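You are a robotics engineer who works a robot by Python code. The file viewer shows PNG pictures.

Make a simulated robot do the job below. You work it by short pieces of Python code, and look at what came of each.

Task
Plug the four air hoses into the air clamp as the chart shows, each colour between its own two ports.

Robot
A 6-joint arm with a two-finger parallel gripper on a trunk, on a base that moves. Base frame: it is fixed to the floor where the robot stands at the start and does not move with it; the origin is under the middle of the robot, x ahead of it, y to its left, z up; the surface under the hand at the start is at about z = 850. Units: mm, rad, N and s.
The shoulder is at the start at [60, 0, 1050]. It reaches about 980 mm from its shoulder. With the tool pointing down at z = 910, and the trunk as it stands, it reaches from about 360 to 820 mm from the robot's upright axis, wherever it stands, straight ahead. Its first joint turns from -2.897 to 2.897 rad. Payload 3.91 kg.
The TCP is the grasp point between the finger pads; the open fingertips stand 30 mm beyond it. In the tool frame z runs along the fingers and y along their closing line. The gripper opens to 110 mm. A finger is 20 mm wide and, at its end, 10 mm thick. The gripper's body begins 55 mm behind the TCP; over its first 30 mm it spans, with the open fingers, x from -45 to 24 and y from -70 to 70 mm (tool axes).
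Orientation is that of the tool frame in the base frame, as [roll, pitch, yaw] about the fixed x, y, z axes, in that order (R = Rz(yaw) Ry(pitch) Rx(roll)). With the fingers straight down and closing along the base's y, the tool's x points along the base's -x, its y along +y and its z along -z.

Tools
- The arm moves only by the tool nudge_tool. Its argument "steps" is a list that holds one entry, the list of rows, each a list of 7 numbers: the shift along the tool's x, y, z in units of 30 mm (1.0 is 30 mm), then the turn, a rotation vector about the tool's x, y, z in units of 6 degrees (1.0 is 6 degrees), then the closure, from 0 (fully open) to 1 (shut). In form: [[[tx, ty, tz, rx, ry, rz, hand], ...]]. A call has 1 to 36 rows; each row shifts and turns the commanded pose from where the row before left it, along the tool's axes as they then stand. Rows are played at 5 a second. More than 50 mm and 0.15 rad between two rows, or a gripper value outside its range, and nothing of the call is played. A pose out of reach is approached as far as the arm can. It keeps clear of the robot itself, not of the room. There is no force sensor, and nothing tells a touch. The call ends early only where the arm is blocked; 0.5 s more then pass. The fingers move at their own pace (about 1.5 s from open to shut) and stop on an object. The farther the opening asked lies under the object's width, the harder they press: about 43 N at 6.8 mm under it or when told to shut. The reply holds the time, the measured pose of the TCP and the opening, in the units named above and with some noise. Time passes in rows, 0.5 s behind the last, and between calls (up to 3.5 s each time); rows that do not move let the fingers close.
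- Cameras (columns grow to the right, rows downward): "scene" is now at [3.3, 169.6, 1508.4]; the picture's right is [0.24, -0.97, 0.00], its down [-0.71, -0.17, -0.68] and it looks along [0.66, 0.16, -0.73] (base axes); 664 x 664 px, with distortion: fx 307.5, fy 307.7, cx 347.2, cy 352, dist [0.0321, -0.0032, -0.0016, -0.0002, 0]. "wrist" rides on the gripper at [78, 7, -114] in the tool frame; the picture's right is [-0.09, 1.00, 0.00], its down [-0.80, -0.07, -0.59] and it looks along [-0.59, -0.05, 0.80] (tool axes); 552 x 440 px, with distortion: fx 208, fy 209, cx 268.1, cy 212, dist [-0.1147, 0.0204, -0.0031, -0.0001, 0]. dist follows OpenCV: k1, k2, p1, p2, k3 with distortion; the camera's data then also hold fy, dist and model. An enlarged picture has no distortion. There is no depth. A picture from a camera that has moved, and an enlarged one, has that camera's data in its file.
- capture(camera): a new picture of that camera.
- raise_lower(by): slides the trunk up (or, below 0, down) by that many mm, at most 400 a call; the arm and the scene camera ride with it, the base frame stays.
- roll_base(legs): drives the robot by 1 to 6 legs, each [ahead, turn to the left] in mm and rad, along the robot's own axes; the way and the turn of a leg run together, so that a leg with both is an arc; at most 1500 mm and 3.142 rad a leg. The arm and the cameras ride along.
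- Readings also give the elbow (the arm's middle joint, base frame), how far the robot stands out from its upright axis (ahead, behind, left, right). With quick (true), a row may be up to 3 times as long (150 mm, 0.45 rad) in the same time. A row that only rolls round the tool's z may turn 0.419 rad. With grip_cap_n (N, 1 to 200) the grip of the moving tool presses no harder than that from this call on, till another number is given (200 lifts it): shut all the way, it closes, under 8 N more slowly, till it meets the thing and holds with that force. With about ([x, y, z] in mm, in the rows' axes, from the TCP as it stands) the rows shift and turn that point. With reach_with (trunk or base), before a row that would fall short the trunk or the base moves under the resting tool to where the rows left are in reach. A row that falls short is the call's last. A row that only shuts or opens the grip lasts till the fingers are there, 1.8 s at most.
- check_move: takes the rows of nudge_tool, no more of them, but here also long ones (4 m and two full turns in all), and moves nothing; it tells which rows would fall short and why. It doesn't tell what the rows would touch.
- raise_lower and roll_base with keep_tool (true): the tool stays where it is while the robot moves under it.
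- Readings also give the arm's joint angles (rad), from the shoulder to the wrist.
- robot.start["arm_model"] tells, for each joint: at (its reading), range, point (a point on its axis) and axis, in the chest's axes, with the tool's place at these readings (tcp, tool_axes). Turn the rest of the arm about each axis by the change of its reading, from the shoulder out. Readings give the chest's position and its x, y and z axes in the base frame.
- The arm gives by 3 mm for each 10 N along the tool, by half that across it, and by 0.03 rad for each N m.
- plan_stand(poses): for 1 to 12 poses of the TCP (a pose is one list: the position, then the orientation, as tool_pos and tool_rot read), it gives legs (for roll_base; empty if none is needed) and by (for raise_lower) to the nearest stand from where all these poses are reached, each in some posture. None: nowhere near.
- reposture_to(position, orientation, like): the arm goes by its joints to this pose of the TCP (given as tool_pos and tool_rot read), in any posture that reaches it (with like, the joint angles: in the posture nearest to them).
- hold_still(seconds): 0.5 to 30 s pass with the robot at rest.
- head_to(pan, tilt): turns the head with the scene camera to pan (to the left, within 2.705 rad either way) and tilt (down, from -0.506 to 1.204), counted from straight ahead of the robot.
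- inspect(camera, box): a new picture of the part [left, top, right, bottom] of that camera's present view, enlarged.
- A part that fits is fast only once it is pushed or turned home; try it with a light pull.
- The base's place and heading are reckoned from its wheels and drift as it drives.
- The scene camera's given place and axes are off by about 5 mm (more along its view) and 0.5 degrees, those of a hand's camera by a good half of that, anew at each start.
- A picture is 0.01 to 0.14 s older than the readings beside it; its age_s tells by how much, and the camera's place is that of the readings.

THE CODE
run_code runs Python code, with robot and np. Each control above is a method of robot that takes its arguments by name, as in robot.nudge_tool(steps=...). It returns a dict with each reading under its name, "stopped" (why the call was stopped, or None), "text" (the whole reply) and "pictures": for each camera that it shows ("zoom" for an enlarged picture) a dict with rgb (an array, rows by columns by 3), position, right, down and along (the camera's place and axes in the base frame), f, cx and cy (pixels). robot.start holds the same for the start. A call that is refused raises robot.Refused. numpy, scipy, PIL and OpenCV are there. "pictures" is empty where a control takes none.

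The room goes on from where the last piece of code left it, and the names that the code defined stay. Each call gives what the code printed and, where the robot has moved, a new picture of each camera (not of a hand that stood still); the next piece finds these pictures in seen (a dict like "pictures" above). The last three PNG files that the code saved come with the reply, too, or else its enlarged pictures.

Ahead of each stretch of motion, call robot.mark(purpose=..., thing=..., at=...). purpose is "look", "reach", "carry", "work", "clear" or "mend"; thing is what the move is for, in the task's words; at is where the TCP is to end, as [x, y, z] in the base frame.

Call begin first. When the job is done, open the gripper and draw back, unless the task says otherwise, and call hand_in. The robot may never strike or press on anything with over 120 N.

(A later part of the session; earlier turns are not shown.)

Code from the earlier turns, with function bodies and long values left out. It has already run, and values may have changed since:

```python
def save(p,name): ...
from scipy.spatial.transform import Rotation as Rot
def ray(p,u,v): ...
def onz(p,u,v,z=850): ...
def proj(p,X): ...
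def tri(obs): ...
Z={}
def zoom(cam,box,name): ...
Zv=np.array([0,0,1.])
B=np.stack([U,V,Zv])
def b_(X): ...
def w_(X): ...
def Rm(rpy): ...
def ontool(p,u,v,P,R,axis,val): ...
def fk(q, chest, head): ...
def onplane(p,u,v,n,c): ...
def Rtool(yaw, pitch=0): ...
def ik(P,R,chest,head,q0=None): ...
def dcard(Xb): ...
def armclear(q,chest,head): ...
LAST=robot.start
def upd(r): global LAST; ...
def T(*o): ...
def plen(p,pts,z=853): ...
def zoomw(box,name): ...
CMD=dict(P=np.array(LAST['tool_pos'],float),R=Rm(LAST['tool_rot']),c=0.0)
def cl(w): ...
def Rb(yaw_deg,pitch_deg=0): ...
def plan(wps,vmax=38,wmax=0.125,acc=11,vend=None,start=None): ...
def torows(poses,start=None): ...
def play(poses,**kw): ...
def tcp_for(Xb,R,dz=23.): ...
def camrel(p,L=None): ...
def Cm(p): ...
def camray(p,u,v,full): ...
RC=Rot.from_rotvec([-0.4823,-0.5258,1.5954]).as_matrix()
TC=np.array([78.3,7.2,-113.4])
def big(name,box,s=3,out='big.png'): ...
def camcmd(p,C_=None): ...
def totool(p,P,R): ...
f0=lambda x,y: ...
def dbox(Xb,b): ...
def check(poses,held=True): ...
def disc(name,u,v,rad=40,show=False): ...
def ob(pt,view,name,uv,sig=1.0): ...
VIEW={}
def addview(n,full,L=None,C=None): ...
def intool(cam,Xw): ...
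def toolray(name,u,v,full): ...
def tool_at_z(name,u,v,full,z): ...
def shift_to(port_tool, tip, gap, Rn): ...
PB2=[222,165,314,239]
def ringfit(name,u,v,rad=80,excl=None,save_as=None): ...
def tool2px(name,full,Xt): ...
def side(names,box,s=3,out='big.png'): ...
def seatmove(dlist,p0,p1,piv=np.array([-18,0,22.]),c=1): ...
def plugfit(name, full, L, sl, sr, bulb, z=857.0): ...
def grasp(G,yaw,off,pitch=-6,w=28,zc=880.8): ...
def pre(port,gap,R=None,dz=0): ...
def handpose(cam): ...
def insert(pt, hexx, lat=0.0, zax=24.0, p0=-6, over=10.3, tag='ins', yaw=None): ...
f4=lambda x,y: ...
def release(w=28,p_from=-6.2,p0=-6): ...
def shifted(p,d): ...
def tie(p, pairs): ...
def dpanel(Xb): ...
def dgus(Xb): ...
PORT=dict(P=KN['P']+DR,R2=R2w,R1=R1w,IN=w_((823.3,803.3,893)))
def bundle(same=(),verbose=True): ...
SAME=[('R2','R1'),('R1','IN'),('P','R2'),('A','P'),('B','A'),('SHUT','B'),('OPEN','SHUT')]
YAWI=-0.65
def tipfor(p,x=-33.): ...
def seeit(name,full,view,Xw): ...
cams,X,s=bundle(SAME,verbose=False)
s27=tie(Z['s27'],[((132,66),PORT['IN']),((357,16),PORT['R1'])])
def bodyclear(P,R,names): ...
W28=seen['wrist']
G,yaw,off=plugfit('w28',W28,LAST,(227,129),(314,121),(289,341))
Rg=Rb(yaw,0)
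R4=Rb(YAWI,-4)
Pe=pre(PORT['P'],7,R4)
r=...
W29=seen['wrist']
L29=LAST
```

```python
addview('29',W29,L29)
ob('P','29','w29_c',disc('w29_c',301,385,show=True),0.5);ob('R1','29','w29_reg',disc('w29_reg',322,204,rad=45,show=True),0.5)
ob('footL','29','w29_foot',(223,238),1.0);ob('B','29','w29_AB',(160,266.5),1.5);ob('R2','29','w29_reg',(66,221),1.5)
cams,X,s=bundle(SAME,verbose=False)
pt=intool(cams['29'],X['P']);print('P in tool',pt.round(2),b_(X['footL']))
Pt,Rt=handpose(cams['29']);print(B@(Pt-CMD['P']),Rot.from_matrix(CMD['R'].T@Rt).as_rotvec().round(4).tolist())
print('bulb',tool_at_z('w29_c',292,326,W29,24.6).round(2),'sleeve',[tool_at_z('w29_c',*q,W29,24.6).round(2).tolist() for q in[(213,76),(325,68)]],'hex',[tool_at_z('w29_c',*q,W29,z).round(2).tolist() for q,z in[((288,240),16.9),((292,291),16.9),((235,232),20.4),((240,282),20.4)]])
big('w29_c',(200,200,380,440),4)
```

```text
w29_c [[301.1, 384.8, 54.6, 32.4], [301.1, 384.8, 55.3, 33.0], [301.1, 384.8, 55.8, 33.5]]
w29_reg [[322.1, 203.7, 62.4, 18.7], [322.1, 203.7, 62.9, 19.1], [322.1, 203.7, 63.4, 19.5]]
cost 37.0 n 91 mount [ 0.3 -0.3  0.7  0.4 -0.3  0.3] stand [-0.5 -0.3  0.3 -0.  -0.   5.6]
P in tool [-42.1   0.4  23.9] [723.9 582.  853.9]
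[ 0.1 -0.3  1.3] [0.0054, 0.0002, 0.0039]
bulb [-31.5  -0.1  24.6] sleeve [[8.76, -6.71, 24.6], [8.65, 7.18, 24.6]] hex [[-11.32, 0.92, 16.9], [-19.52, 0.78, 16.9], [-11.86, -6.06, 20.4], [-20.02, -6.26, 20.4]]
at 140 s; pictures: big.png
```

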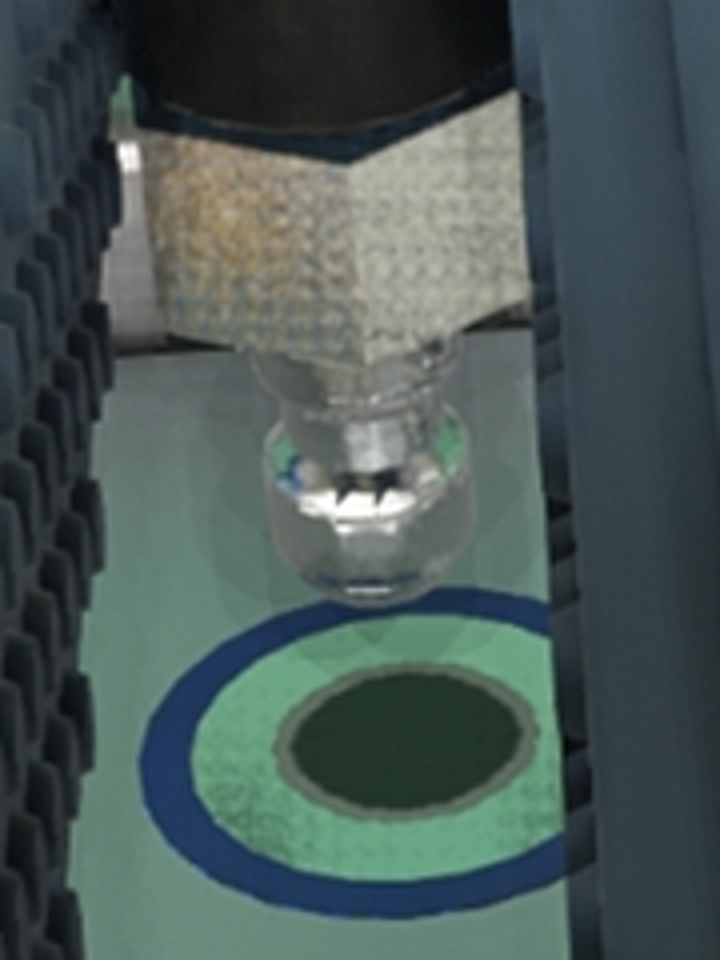

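```python
print('hex front',tool_at_z('w29_c',292,291,W29,24.3-19*0.056-7.7))
ps=insert(pt,-18.7,lat=0.0,zax=24.3,p0=-3.2)
o=check(ps[:3])
robot.mark(purpose='work',thing='black hose, push plug into VALVE P',at=ps[-1][0].tolist())
r=play(ps)
zoomw(PB2,'w30_c');zoom('scene',[235,365,315,445],'s30')
```

```text
hex front [-18.5   0.8  15.5]
travel 23.7 cross correction [ 0.   0.4 -2.3]
n 3 ik 0.0 | card: forearm axis 98 cam 25 body 62 | fixture: body 16 fingers/plug 0 wrist axis-chart 103 | joint margin 0.77 q end [-0.06, 0.84, 0.0, 1.77, 0.01, 0.59, 0.08]
t 142.7 stopped None tcp(b) [802.7 493.3 916.7] rpy [3.141, -0.051, -2.921] w 12.5 q [-0.061, 0.85, 0.0, 1.733, 0.009, 0.609, 0.079] chest(b) [ 200.4  452.5 1180.4] base [89.9, 489.1, 0.247]
   rows 15 meas-cmd [3.2, -1.2, 0.5] [-0.0008, -0.0088, 0.0036]
at 143 s; pictures: scene, wrist, w30_c.png, s30.png
```

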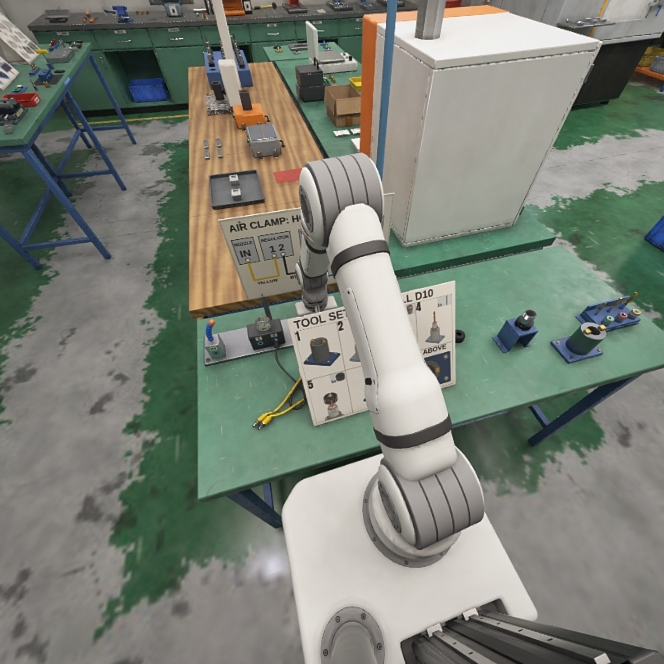

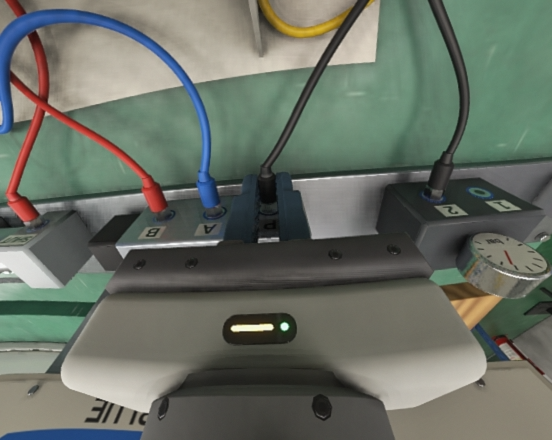

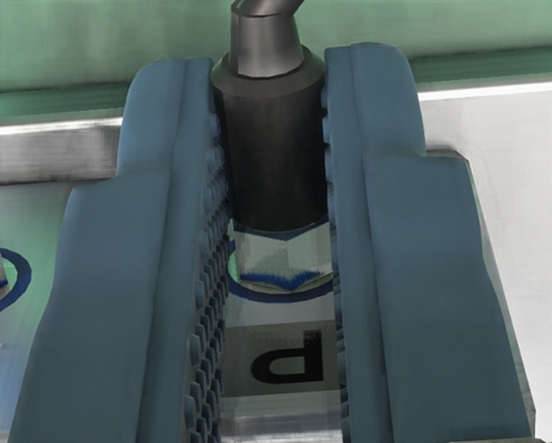

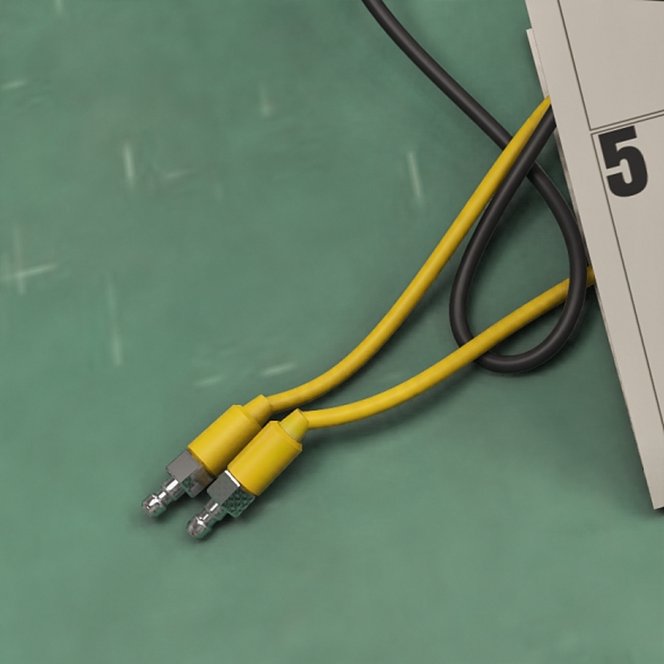

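```python
a=Z['s27'];Rfix=Cm(s27)@Cm(a).T
def tied(p):
    q=dict(p)
    for k in('right','down','along'):q[k]=Rfix@p[k]
    return q
s30=tied(Z['s30'])
for n,a_,b_2 in[('y1',(152,505),(245,415)),('y2',(199,528),(285,432))]:
    t=b_(onz(s30,*a_,857));rr=b_(onz(s30,*b_2,857));d=t-rr;print(n,t,rr,np.linalg.norm(d).round(1),np.degrees(np.arctan2(d[1],d[0])).round(0))
    if n=='y1':G=t+d/np.linalg.norm(d)*3;yaw=np.degrees(np.arctan2(d[1],d[0]))
Rg=Rb(yaw,0)
ps,st=release(p_from=-3.4,p0=-3.2)
b0=b_(st['P'])
ps2=plan([(w_((b0[0]-2,b0[1],948)),Rb(YAWI,-5),cl(28)),(w_((788,580,965)),Rb(2,-4),cl(26)),(w_((765,710,970)),Rb(40,0),cl(24)),(w_((680,752,960)),Rb(95,0),cl(22)),(tcp_for(G+[0,0,40],Rg,24),Rg,cl(20))],start=st,vmax=40)
o=check(ps2,held=False)
```

```text
y1 [578.1 729.8 857. ] [600.7 697.2 857. ] 39.6 125.0
y2 [566.1 716.3 857. ] [591.  685.5 857. ] 39.6 129.0
n 24 ik 0.0 | card: forearm axis 112 cam 18 body 83 | fixture: body 22 fingers/plug 6 wrist axis-chart 87 | joint margin 0.39 q end [-0.71, 0.67, 0.0, 2.18, -0.0, 0.29, -1.45]
at 143 s; pictures: none, as the robot has not moved
```

```python
robot.mark(purpose='clear',thing='black hose, second plug',at=w_((788,580,965)).tolist())
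r=play(ps)
robot.mark(purpose='reach',thing='yellow hose, tip of first plug',at=tcp_for(G,Rg,24).tolist())
r=play(ps2)
zoomw([232,100,324,174],'w31')
```

```text
t 143.6 stopped None tcp(b) [801.6 494.3 919.6] rpy [3.141, -0.051, -2.921] w 28.3 q [-0.061, 0.846, 0.0, 1.73, 0.009, 0.614, 0.08] chest(b) [ 199.7  451.9 1179.7] base [89.7, 489.1, 0.247]
   rows 2 meas-cmd [-0.3, -0.2, 3.5] [-0.0008, -0.0049, 0.0036]
t 148.8 stopped None tcp(b) [576.5 731.6 921.4] rpy [-3.135, -0.004, -0.734] w 20.5 q [-0.71, 0.668, 0.0, 2.18, -0.014, 0.286, -1.436] chest(b) [ 199.6  451.9 1179.6] base [89.8, 489.1, 0.247]
   rows 24 meas-cmd [0.1, -0.6, 0.4] [0.0066, 0.004, 0.004]
at 149 s; pictures: scene, wrist, w31.png
```

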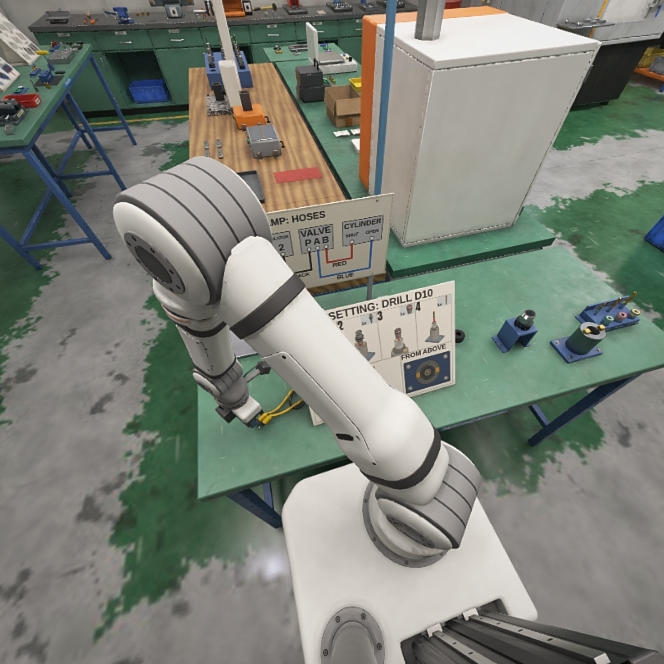

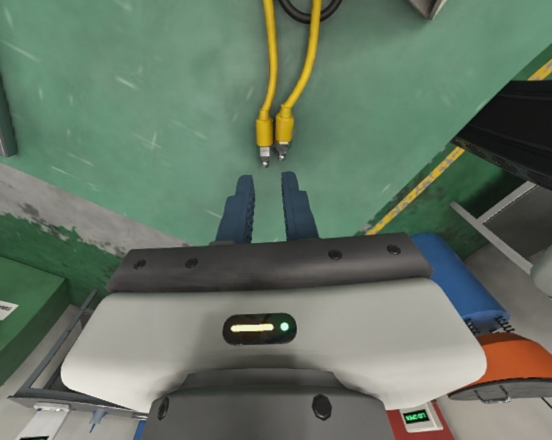

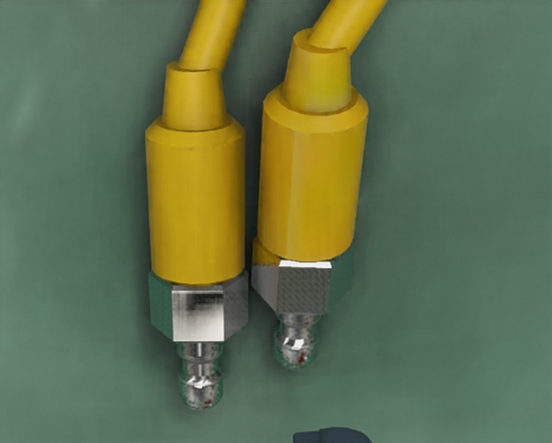

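```python
W31=seen['wrist'];L31=LAST
G1,yaw1,off=plugfit('w31',W31,LAST,(146,135),(244,132),(200,390))
G2,yaw2,_=plugfit('w31',W31,LAST,(263,103),(368,111),(295,349))
d1=np.array([np.cos(np.radians(yaw1)),np.sin(np.radians(yaw1)),0]);n1=np.array([-d1[1],d1[0],0])
addview('tmp',W31,LAST);Vw=VIEW.pop('tmp')
def hit(q,zz=857,name='w31',full=W31):
    d=Vw['R']@camray(Z[name],*q,full);return b_(Vw['P']+d*(zz-Vw['P'][2])/d[2])
b1,b2=hit((200,390)),hit((295,349));print(b1,b2,'y2 bulb along/lateral',((b2-b1)@d1).round(1),((b2-b1)@n1).round(1))
```

```text
sleeve width 13.80 (14.2) length 38.38 (38.8) grasp [593.8 707.2 857. ] yaw 120.1 hand is off its command by [ 0.1 -0.5  0.5]
sleeve width 14.66 (14.2) length 35.02 (38.8) grasp [581.3 696.1 857. ] yaw 117.1 hand is off its command by [ 0.1 -0.5  0.5]
[579.2 732.4 857. ] [569.6 719.1 857. ] y2 bulb along/lateral -6.7 15.0
at 149 s; pictures: none, as the robot has not moved
```

```python
Gn=b1+d1*6.0-n1*5.0
r=grasp(Gn,yaw1,off,pitch=0,w=20,zc=880.8)
zoomw([222,150,314,224],'y1_pinch')
```

```text
n 5 ik 0.0 | card: forearm axis 155 cam 55 body 107 | fixture: body 178 fingers/plug 205 wrist axis-chart 325 | joint margin 0.40 q end [-0.72, 0.78, 0.0, 2.13, -0.0, 0.23, -1.36]
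t 150.8 stopped None tcp(b) [581.4 741.  883.7] rpy [-3.138, -0.003, -0.81] w 5.8 q [-0.717, 0.778, 0.0, 2.128, -0.017, 0.234, -1.351] chest(b) [ 199.6  451.9 1179.6] base [89.8, 489.1, 0.247]
   rows 7 meas-cmd [1.0, 0.5, 3.4] [0.0036, 0.003, -0.0002]
at 151 s; pictures: scene, wrist, y1_pinch.png
```

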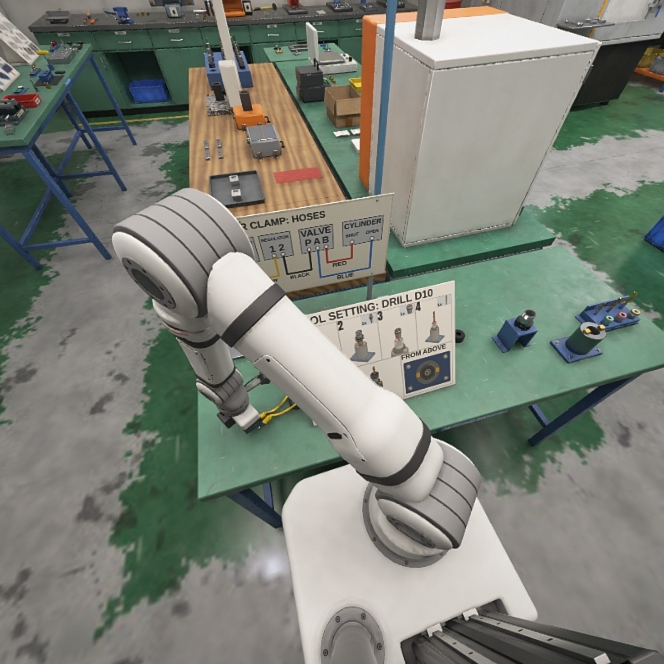

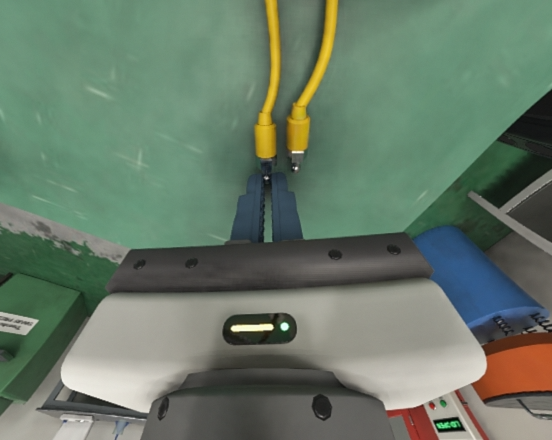

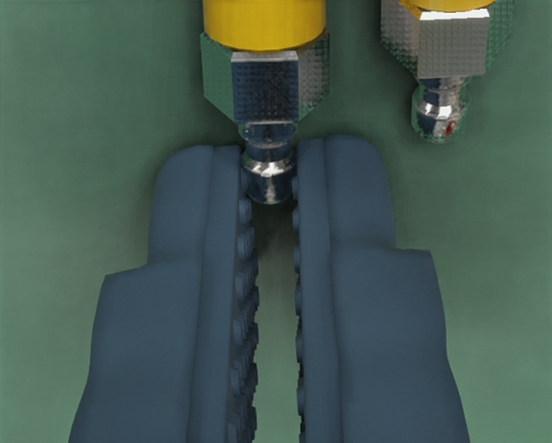

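```python
b0=b_(CMD['P']);Re=Rb(100,0);Pe=w_((625,797,b0[2]))
ps=plan([(w_((598,768,b0[2]+5)),Rb(112,0),1),(Pe,Re,1)],vmax=18,acc=6)
de=np.array([np.cos(np.radians(100)),np.sin(np.radians(100)),0])
Gy=np.array([625,797,857.])-de*35.8;Rg=Rb(100,14)
ps+=[(Pe,Re,1),(Pe,Re,cl(28))]
ps2=plan([(Pe+Zv*18-w_(de*10),Rb(100,4),cl(28)),(tcp_for(Gy+[0,0,28],Rg,24),Rg,cl(28))],start=dict(P=Pe,R=Re,c=cl(28)),vmax=25,acc=8)
o=check(ps+ps2,held=False)
robot.mark(purpose='carry',thing='yellow hose, first plug clear of the second',at=Pe.tolist())
r=play(ps)
robot.mark(purpose='reach',thing='yellow hose, first plug',at=tcp_for(Gy,Rg,24).tolist())
r=play(ps2)
zoomw([222,125,314,199],'w32')
```

```text
n 14 ik 0.0 | card: forearm axis 126 cam 43 body 113 | fixture: body 128 fingers/plug 152 wrist axis-chart 263 | joint margin 0.45 q end [-0.58, 0.76, 0.0, 2.05, 0.78, 0.32, -1.9]
t 153.1 stopped None tcp(b) [625.1 797.5 880.9] rpy [-3.139, -0.002, -1.164] w 27.6 q [-0.744, 0.853, 0.0, 1.895, -0.007, 0.391, -0.979] chest(b) [ 199.6  451.9 1179.6] base [89.8, 489.1, 0.247]
   rows 9 meas-cmd [0.1, 0.5, 0.6] [0.0026, 0.002, 0.0032]
t 154.6 stopped None tcp(b) [633.7 756.9 910.9] rpy [-3.136, 0.245, -1.156] w 27.6 q [-0.576, 0.754, 0.0, 2.049, 0.768, 0.323, -1.89] chest(b) [ 199.6  451.9 1179.6] base [89.8, 489.1, 0.247]
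   rows 5 meas-cmd [1.5, 0.9, 2.6] [0.0044, -0.0007, -0.0046]
at 155 s; pictures: scene, wrist, w32.png
```

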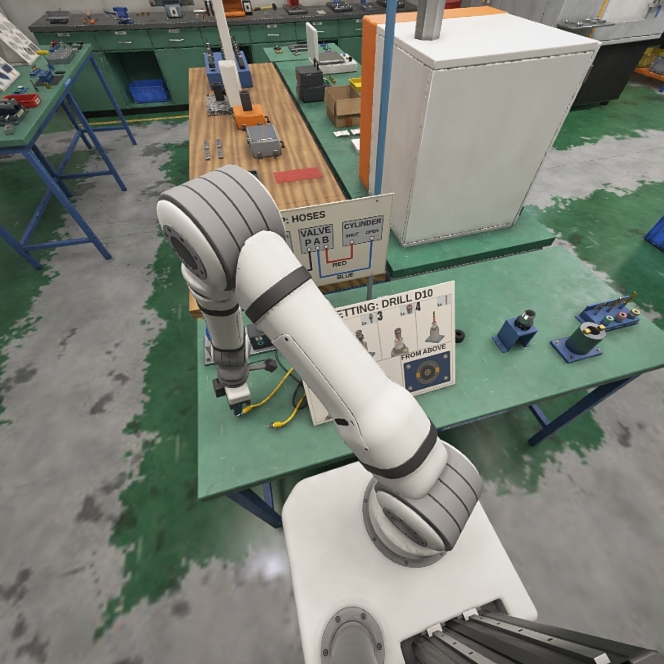

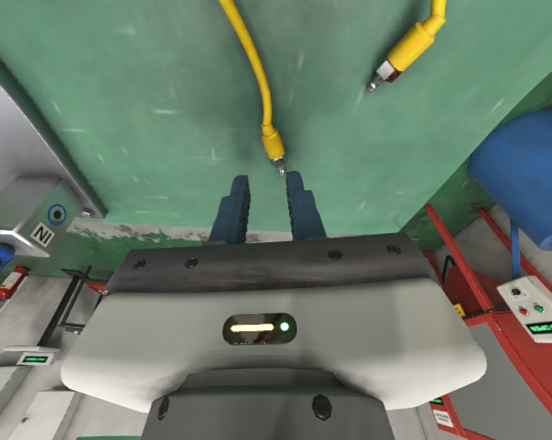

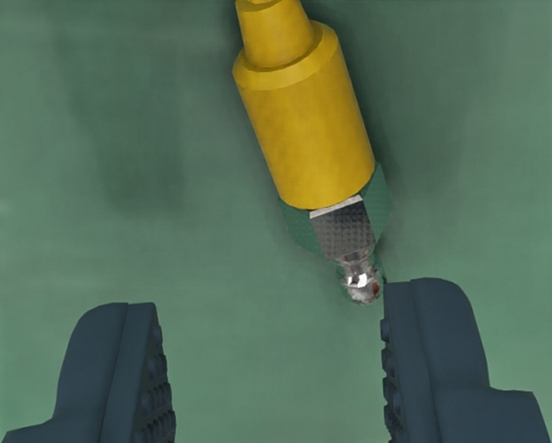

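```python
W32=seen['wrist'];L32=LAST
G1,yaw1,off=plugfit('w32',W32,LAST,(233,73),(337,37),(362,284))
zoomw([350,0,470,110],'w32_y2');zoom('scene',[235,350,325,440],'s32')
```

```text
sleeve width 14.05 (14.2) length 39.11 (38.8) grasp [629.1 743.6 857. ] yaw 113.0 hand is off its command by [0.8 0.9 1.7]
at 155 s; pictures: w32_y2.png, s32.png
```

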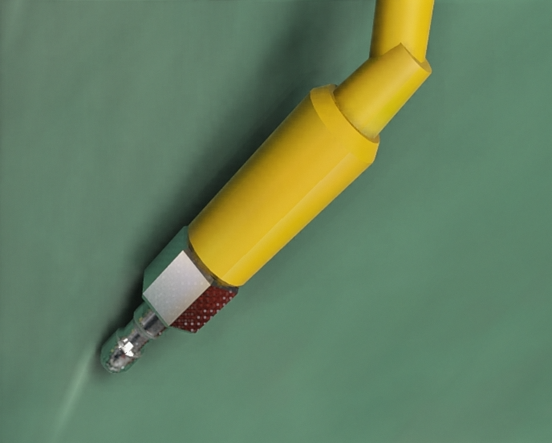

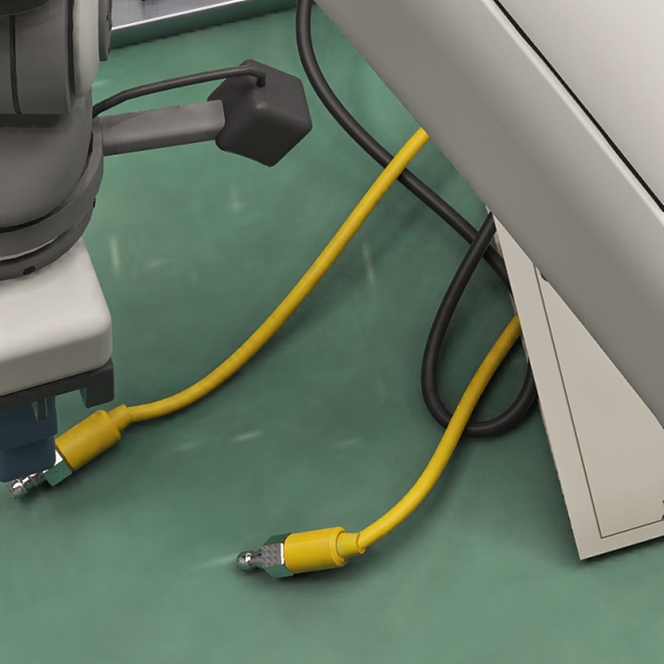

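```python
s32=tied(Z['s32']);wy=Z['w32_y2']
# tie the scene view further with the first plug's bulb
print('y1 bulb',T((s32,19,487),(Z['w32'],362,284)),'y1 rear',T((s32,112,422),(Z['w32'],285,55)))
bb,e1=T((s32,246,560),(wy,121,354));rr,e2=T((s32,335,548),(wy,343,125));d=bb-rr
print(bb,e1,rr,e2,np.linalg.norm(d),'yaw',np.degrees(np.arctan2(d[1],d[0])),'pitch',np.degrees(np.arcsin(d[2]/np.linalg.norm(d))))
y2yaw=np.degrees(np.arctan2(d[1],d[0]));G2=rr+d/np.linalg.norm(d)*9.2
for pz in(-6,0,4,8,14):
    Rg=Rb(y2yaw,pz);print(pz,end=' ');check([(tcp_for(G2,Rg,24),Rg,cl(28))],held=False)
```

```text
y1 bulb (array([617. , 767.6, 859.4]), [0.7, 0.7]) y1 rear (array([632.1, 731.7, 861.3]), [0.4, 0.4])
[566.5 692.7 855.2] [0.6, 0.6] [555.7 659.  867.9] [0.3, 0.3] 37.60457877598448 yaw 72.11576630931359 pitch -19.77246615192678
-6 n 1 ik 0.0 | card: forearm axis 106 cam 66 body 53 | fixture: body 188 fingers/plug 224 wrist axis-chart 338 | joint margin 0.30 q end [-0.65, 0.73, 0.0, 2.26, -0.25, 0.24, -0.36]
0 n 1 ik 0.0 | card: forearm axis 96 cam 65 body 40 | fixture: body 191 fingers/plug 224 wrist axis-chart 345 | joint margin 0.25 q end [-0.61, 0.71, 0.0, 2.32, -0.0, 0.11, -0.63]
4 n 1 ik 0.0 | card: forearm axis 90 cam 64 body 32 | fixture: body 193 fingers/plug 224 wrist axis-chart 349 | joint margin 0.21 q end [-0.59, 0.71, 0.0, 2.36, 1.08, 0.05, -1.74]
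8 n 1 ik 0.0 | card: forearm axis 84 cam 63 body 24 | fixture: body 195 fingers/plug 224 wrist axis-chart 352 | joint margin 0.13 q end [-0.56, 0.71, 0.0, 2.39, 2.19, 0.11, -2.87]
14 n 1 ik 7.8 | card: forearm axis 76 cam 60 body 13 | fixture: body 198 fingers/plug 223 wrist axis-chart 352 | joint margin 0.00 q end [-0.5, 0.71, 0.0, 2.42, 2.26, 0.23, -3.0]
at 155 s; pictures: none, as the robot has not moved
```

```python
Rg=Rb(y2yaw,-7)
ps=plan([(w_((605,730,932)),Rb(90,4),cl(28)),(tcp_for(G2+[0,0,42],Rg,24),Rg,cl(28))],vmax=30,acc=8)
o=check(ps,held=False);print(robot.check_move(steps=[torows(ps)])['text'])
robot.mark(purpose='reach',thing='yellow hose, plug beside the card',at=tcp_for(G2,Rg,24).tolist())
r=play(ps)
zoomw([222,135,314,209],'w33');zoom('scene',[250,390,310,450],'s33')
```

```text
n 9 ik 0.0 | card: forearm axis 118 cam 40 body 50 | fixture: body 131 fingers/plug 155 wrist axis-chart 266 | joint margin 0.29 q end [-0.65, 0.62, 0.0, 2.27, -0.2, 0.36, -0.41]
every row is in reach
t 156.8 stopped None tcp(b) [559.2 670.1 932.6] rpy [-3.137, -0.12, -1.649] w 27.6 q [-0.654, 0.616, 0.0, 2.276, -0.208, 0.353, -0.393] chest(b) [ 199.6  451.8 1179.6] base [89.8, 489.1, 0.247]
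   rows 9 meas-cmd [-0.0, 0.1, 2.0] [0.0044, -0.0022, 0.0016]
at 157 s; pictures: scene, wrist, w33.png, s33.png
```

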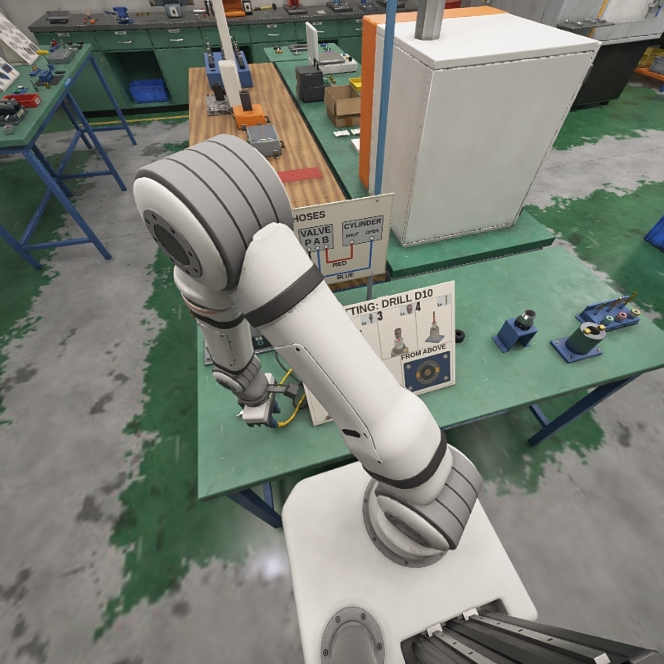

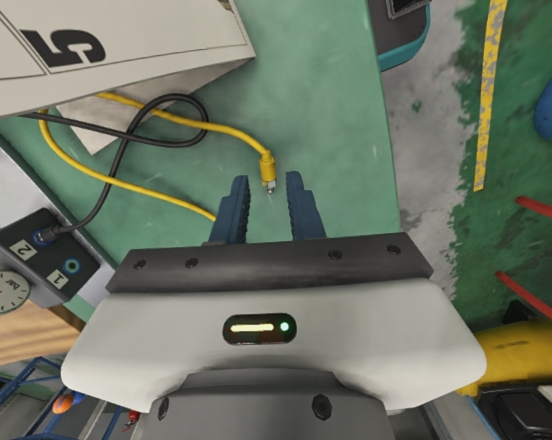

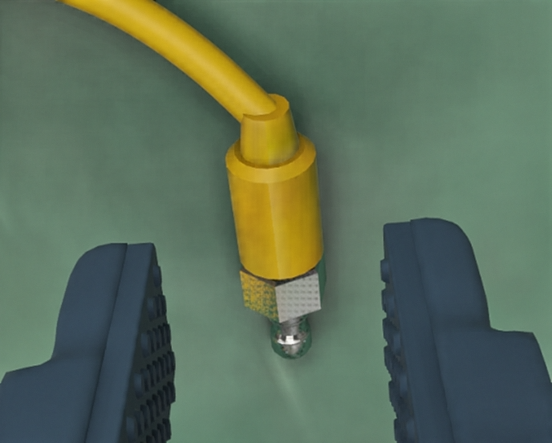

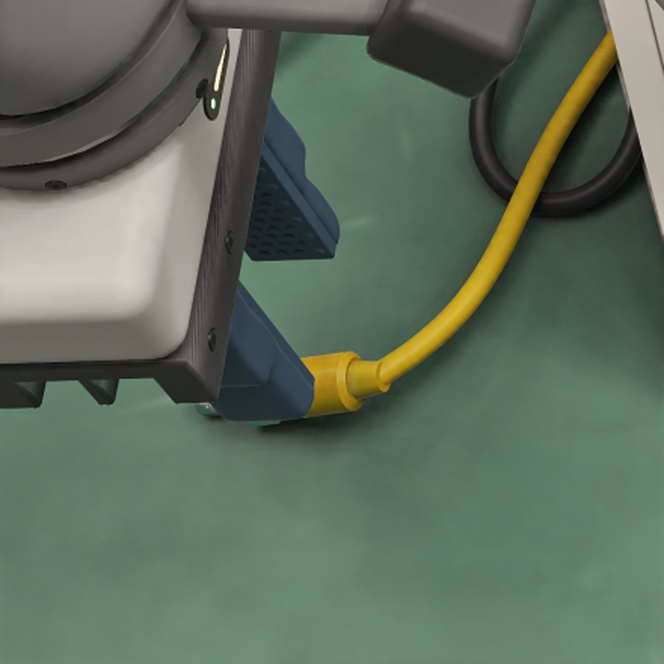

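```python
W33=seen['wrist'];L33=LAST
def avgcam(name,full,L):
    addview('tmp',full,L);Vw=VIEW.pop('tmp');p=Z[name];Rr=Vw['R']@Cm(full).T;q=dict(p);q['position']=Vw['P']
    for k in('right','down','along'):q[k]=Rr@p[k]
    return q
c33=avgcam('w33',W33,L33);c32=avgcam('w32_y2',W32,L32)
bb,e1=T((c33,291,338),(c32,121,354));rr,e2=T((c33,271,156),(c32,343,125));d=bb-rr
print(bb,e1,rr,e2,np.linalg.norm(d),'yaw',np.degrees(np.arctan2(d[1],d[0])),'pitch',np.degrees(np.arcsin(d[2]/np.linalg.norm(d))))
# single view with the known length, nose resting on the bench
o1,r1=ray(c33,291,338);o2,r2=ray(c33,271,156)
for zb in(853.5,854.5,855.5):
    Bp=o1+r1*(zb-o1[2])/r1[2];ts=np.linspace(150,230,4000);L_=np.linalg.norm(o2+ts[:,None]*r2-Bp,axis=1);i=np.argmin(np.abs(L_[:np.argmin(L_)]-38.4));Rp=o2+ts[i]*r2;dd=b_(Bp)-b_(Rp)
    print(zb,b_(Bp),b_(Rp),'pitch',np.degrees(np.arcsin(dd[2]/38.4)).round(1),'yaw',np.degrees(np.arctan2(dd[1],dd[0])).round(1),'width',(np.hypot(91,8)/c33['f']*((Rp-o2)@c33['along'])).round(2))
addview('tmp',W33,L33);Vw=VIEW.pop('tmp');off=B@(Vw['P']-Vw['R']@RC.T@TC-CMD['P']);print(off)
```

```text
[567.  693.6 855.2] [0.0, 0.0] [556.  658.9 867.9] [0.2, 0.2] 38.51957868895684 yaw 72.35449433256794 pitch -19.251874951100874
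853.5 [567.3 694.3 853.5] [556.2 659.6 865.9] pitch -18.8 yaw 72.2 width 14.16
854.5 [567.2 693.9 854.5] [556.1 659.3 867.1] pitch -19.2 yaw 72.2 width 14.07
855.5 [567.  693.4 855.5] [555.9 659.  868.4] pitch -19.6 yaw 72.2 width 13.97
[0.2 0.9 1.4]
at 157 s; pictures: none, as the robot has not moved
```

```python
d/=np.linalg.norm(d);G2=rr+d*9.2-np.array([0,0,0.4]);Rg=Rb(72.3,-9)
P=tcp_for(G2,Rg,23.8)-w_(off*np.array([0.8,0.8,1.2]))
ps=plan([(P,Rg,cl(28))],vmax=22,acc=7);o=check(ps,held=False)
r=play(ps+[(P,Rg,cl(28)),(P,Rg,1.0)])
zoomw(PB2,'y2_grip');zoom('scene',[250,390,310,450],'s34')
```

```text
n 5 ik 0.0 | card: forearm axis 110 cam 65 body 50 | fixture: body 186 fingers/plug 223 wrist axis-chart 334 | joint margin 0.30 q end [-0.66, 0.75, 0.0, 2.23, -0.29, 0.31, -0.3]
t 158.8 stopped None tcp(b) [560.8 668.9 886.8] rpy [-3.138, -0.156, -1.648] w 12.7 q [-0.661, 0.742, 0.0, 2.232, -0.3, 0.305, -0.295] chest(b) [ 199.6  451.9 1179.6] base [89.8, 489.1, 0.247]
   rows 7 meas-cmd [1.1, -1.1, 0.6] [0.003, -0.0011, 0.0037]
at 159 s; pictures: scene, wrist, y2_grip.png, s34.png
```

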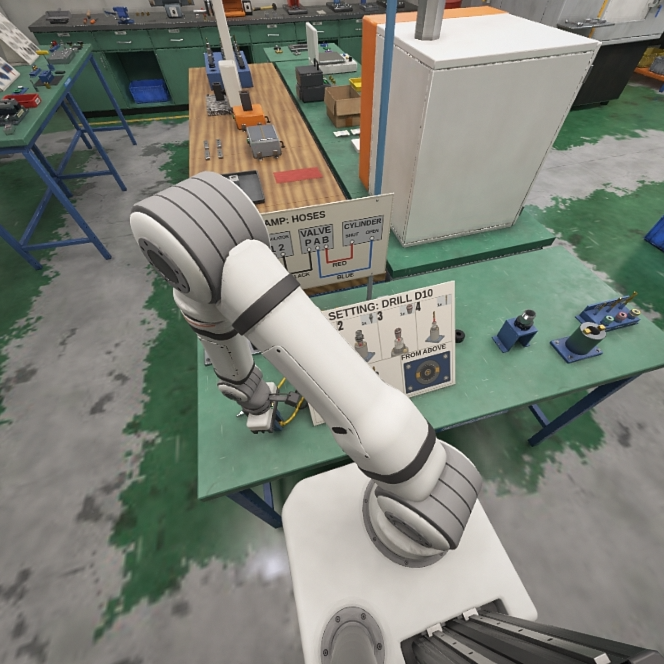

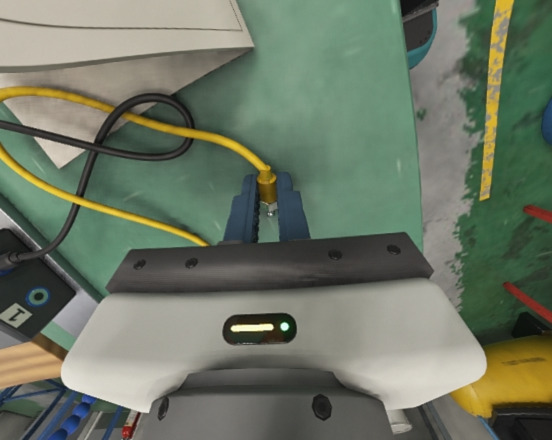

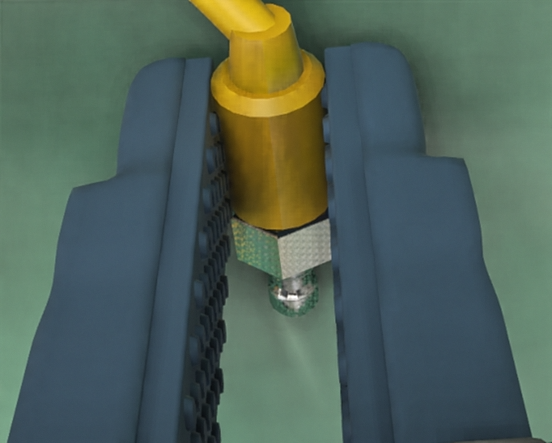

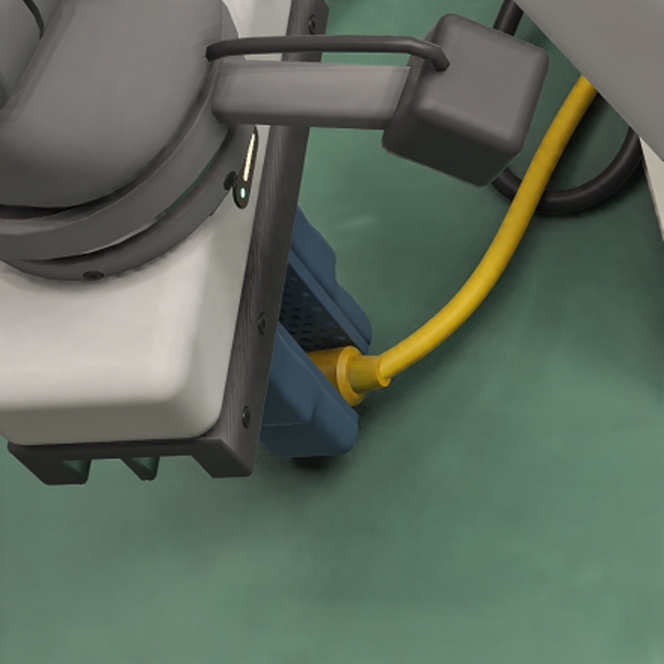

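```python
W34=seen['wrist'];L34=LAST
def heldpose(name,full,L,rear,bulb,zb,length=38.4):
    c=avgcam(name,full,L);addview('tmp',full,L);Vw=VIEW.pop('tmp');cam=(Vw['P'],Vw['R'])
    o1,r1=ray(c,*bulb);o2,r2=ray(c,*rear);Bp=o1+r1*(zb-o1[2])/r1[2];ts=np.linspace(120,200,8000);L_=np.linalg.norm(o2+ts[:,None]*r2-Bp,axis=1);i=np.argmin(np.abs(L_[:np.argmin(L_)]-length));Rp=o2+ts[i]*r2
    a,b=intool(cam,Rp),intool(cam,Bp);p=np.degrees(np.arctan2(b[2]-a[2],a[0]-b[0]));z0=a[2]+(b[2]-a[2])*a[0]/(a[0]-b[0])
    print('rear',a.round(1),'bulb',b.round(1),'pitch %.1f z at x=0 %.1f'%(p,z0));return p,z0,b
pz,z0,bt=heldpose('y2_grip',W34,L34,(268.5,77),(293,295),854.7)
# the same from the earlier triangulation
Pt,Rt=np.array(L34['tool_pos']),Rm(L34['tool_rot']);print(Rt.T@(w_(rr)-Pt),Rt.T@(w_(bb)-Pt))
PY=10.3;RY=Rb(YAWI,PY);TIP=np.array([-32.3,0,z0+32.3*np.tan(np.radians(PY))]);Pe=pre(PORT['R1'],8,RY)
ps=plan([(w_((568,692,912)),Rb(64,-6),1),(w_((630,712,932)),Rb(36,0),1),(w_((720,688,925)),Rb(8,8),1),(Pe,RY,1)],vmax=25,acc=6)
o=check(ps);print(b_(Pe));print(robot.check_move(steps=[torows(ps)])['text'])
```

```text
rear [ 9.1  0.2 22.4] bulb [-28.8   0.3  28.3] pitch 8.8 z at x=0 23.9
[ 7.9  1.5 20.4] [-30.    1.7  27.3]
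n 16 ik 0.0 | card: forearm axis 97 cam 68 body 56 | fixture: body 26 fingers/plug 10 wrist axis-chart 154 | joint margin 0.34 q end [-0.42, 0.82, 0.0, 1.83, -0.23, 0.34, 0.66]
[774.  674.1 915.7]
every row is in reach
at 159 s; pictures: scene, wrist
```

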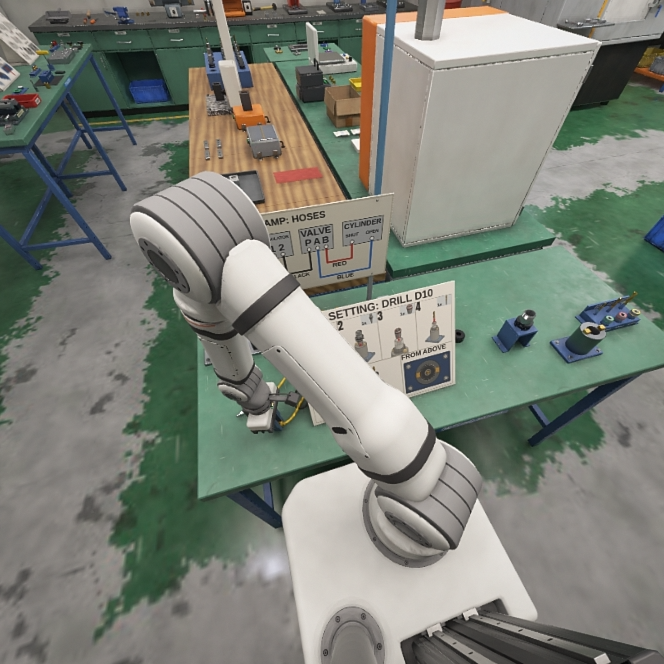

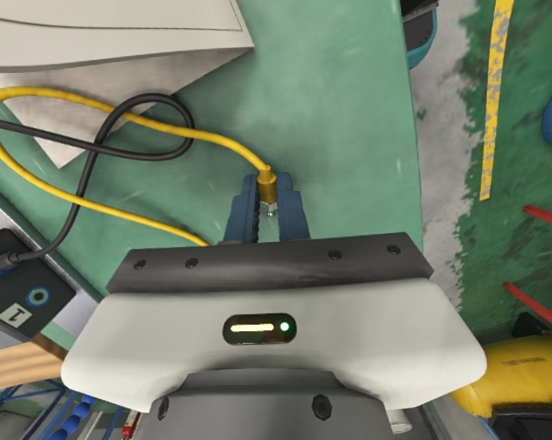

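```python
PY=9.7;z0=23.1;RY=Rb(YAWI,PY);TIP=np.array([-32.3,0.2,z0+32.3*np.tan(np.radians(PY))]);Pe=pre(PORT['R1'],8,RY)+w_((1,0.6,-0.6))
ps=plan([(w_((568,692,912)),Rb(64,-6),1),(w_((630,712,932)),Rb(36,0),1),(w_((720,688,925)),Rb(8,8),1),(Pe,RY,1)],vmax=25,acc=6)
robot.mark(purpose='carry',thing='yellow hose, first plug to REGULATOR 1',at=Pe.tolist())
r=play(ps);zoomw(PB2,'w35_c');zoom('scene',[190,330,320,460],'s35')
```

```text
t 162.3 stopped None tcp(b) [774.  673.2 917. ] rpy [-3.137, 0.175, -2.916] w 12.7 q [-0.421, 0.822, 0.0, 1.822, -0.229, 0.349, 0.651] chest(b) [ 199.6  451.9 1179.6] base [89.8, 489.1, 0.247]
   rows 16 meas-cmd [-1.4, -1.3, 2.6] [0.0043, -0.0057, -0.0014]
at 162 s; pictures: scene, wrist, w35_c.png, s35.png
```

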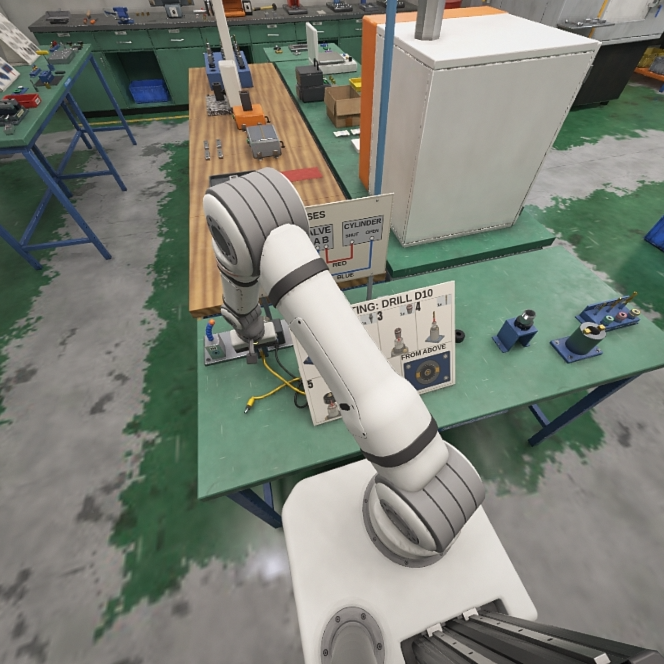

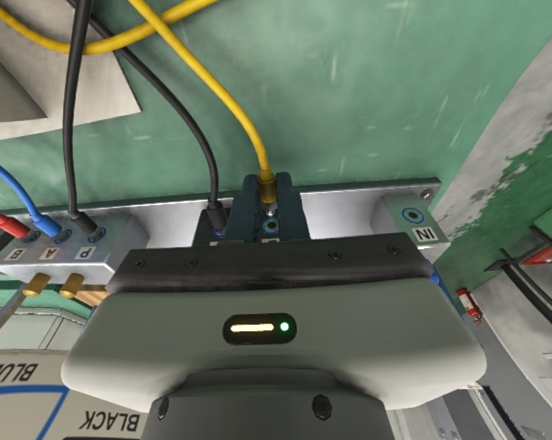

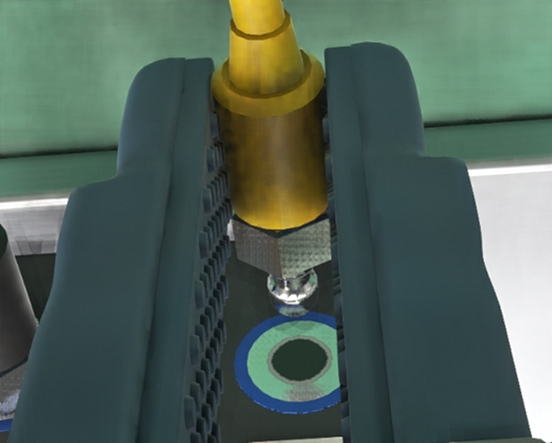

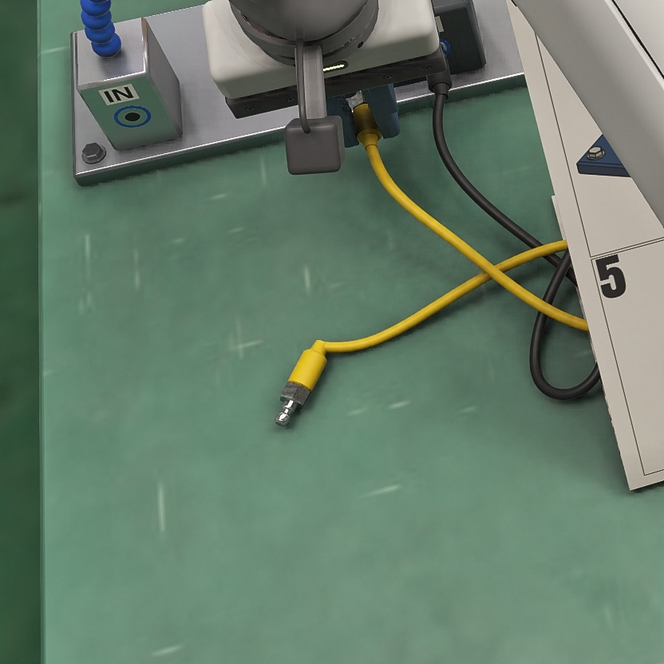

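```python
W35=seen['wrist'];L35=LAST
zoomw([370,170,462,244],'w35_IN');zoomw([90,80,182,154],'w35_foot');zoomw([20,195,130,285],'w35_valve')
```

```text
at 162 s; pictures: w35_IN.png, w35_foot.png, w35_valve.png
```

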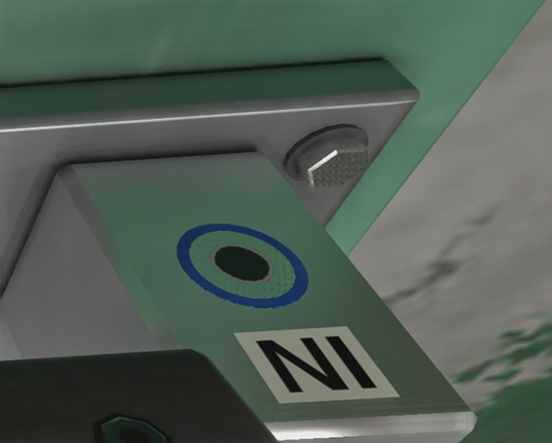

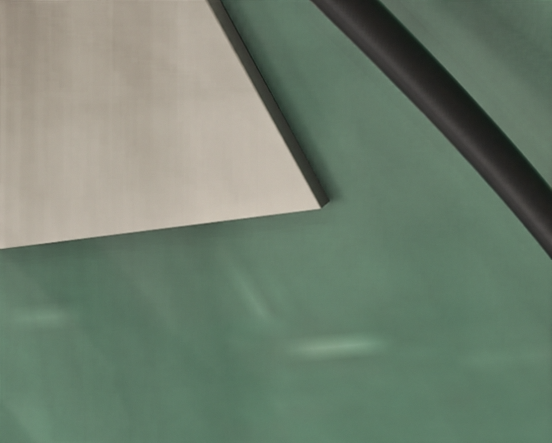

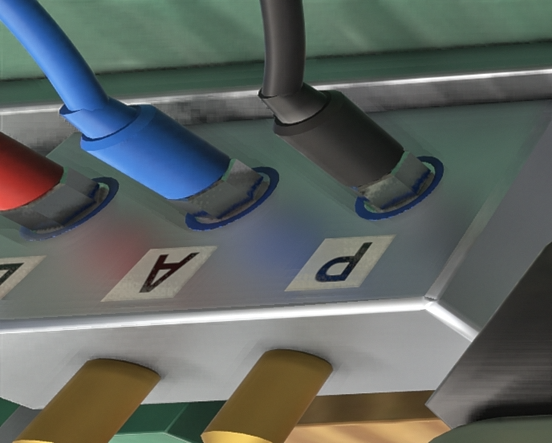

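```python
addview('35',W35,L35)
ob('R1','35','w35_c',disc('w35_c',299,360,show=True),0.5);ob('IN','35','w35_IN',disc('w35_IN',241,263,show=True),0.5)
ob('footL','35','w35_foot',(321,208),1.0);ob('P','35','w35_valve',(397.5,186),1.5);ob('A','35','w35_valve',(230,197),1.5)
cams,X,s=bundle(SAME,verbose=False)
pt=intool(cams['35'],X['R1']);print('R1 in tool',pt.round(2),'axis z there',z0-pt[0]*np.tan(np.radians(PY)))
Pt,Rt=handpose(cams['35']);print(B@(Pt-CMD['P']),Rot.from_matrix(CMD['R'].T@Rt).as_rotvec().round(4).tolist())
hx=tool_at_z('w35_c',282,279,W35,z0+19.5*0.171-7.6);print('bulb',tool_at_z('w35_c',293,294,W35,28).round(2),'hex front',hx.round(2))
side(['y2_grip','w35_c'],(190,30,370,340),2)
```

```text
w35_c [[299.1, 359.5, 52.9, 39.7], [299.1, 359.5, 53.4, 40.1], [299.1, 359.5, 53.8, 40.5]]
w35_IN [[241.4, 263.1, 55.4, 29.3], [241.4, 263.1, 55.9, 29.8], [241.4, 263.1, 56.5, 30.3]]
cost 42.5 n 96 mount [ 0.2  0.   0.5  0.5 -0.6  0.4] stand [-0.6 -0.2  0.4 -0.1 -0.   5. ]
R1 in tool [-41.8   0.2  29.2] axis z there 30.241347435575385
[-1.2 -0.3  0.3] [0.004, -0.0044, -0.0009]
bulb [-28.4   0.3  28. ] hex front [-18.9  -0.5  18.8]
at 162 s; pictures: big.png
```

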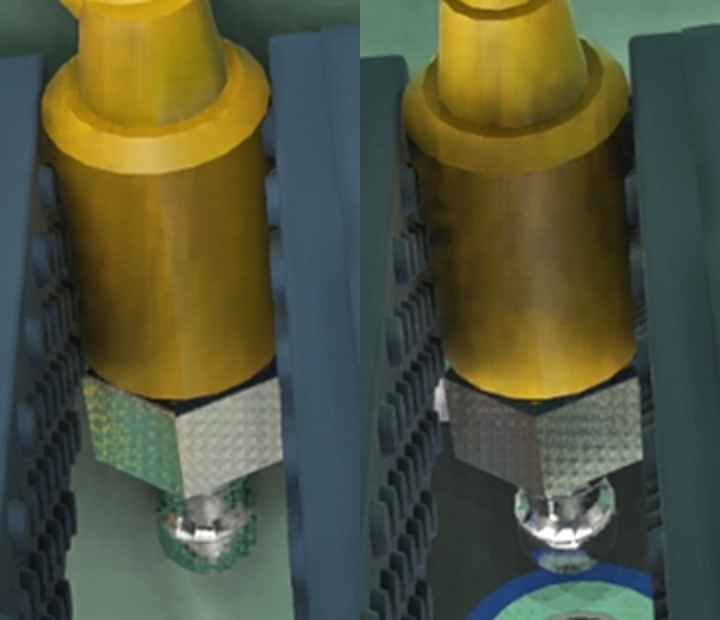

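```python
ps=insert(pt,-18.7,lat=0.25,zax=23.2,p0=PY)
print([min(bodyclear(p_,R_,('gauge',)).values()) for p_,R_,_ in ps[-3:]])
robot.mark(purpose='work',thing='yellow hose, push plug into REGULATOR 1',at=ps[-1][0].tolist())
r=play(ps)
zoomw(PB2,'w36_c');side(['w27_c','w36_c'],(210,200,350,410));zoom('scene',[220,365,300,445],'s36')
```

```text
travel 23.6 cross correction [-0.  -0.   1.1]
[6.3, 6.3, 6.3]
t 165.4 stopped None tcp(b) [797.6 674.2 916.7] rpy [-3.141, 0.172, -2.916] w 12.7 q [-0.401, 0.848, 0.0, 1.747, -0.187, 0.393, 0.59] chest(b) [ 199.7  452.2 1179.4] base [89.9, 489.1, 0.247]
   rows 15 meas-cmd [1.0, -0.0, 1.1] [0.0004, -0.0066, -0.0014]
at 165 s; pictures: scene, wrist, w36_c.png, big.png, s36.png
```

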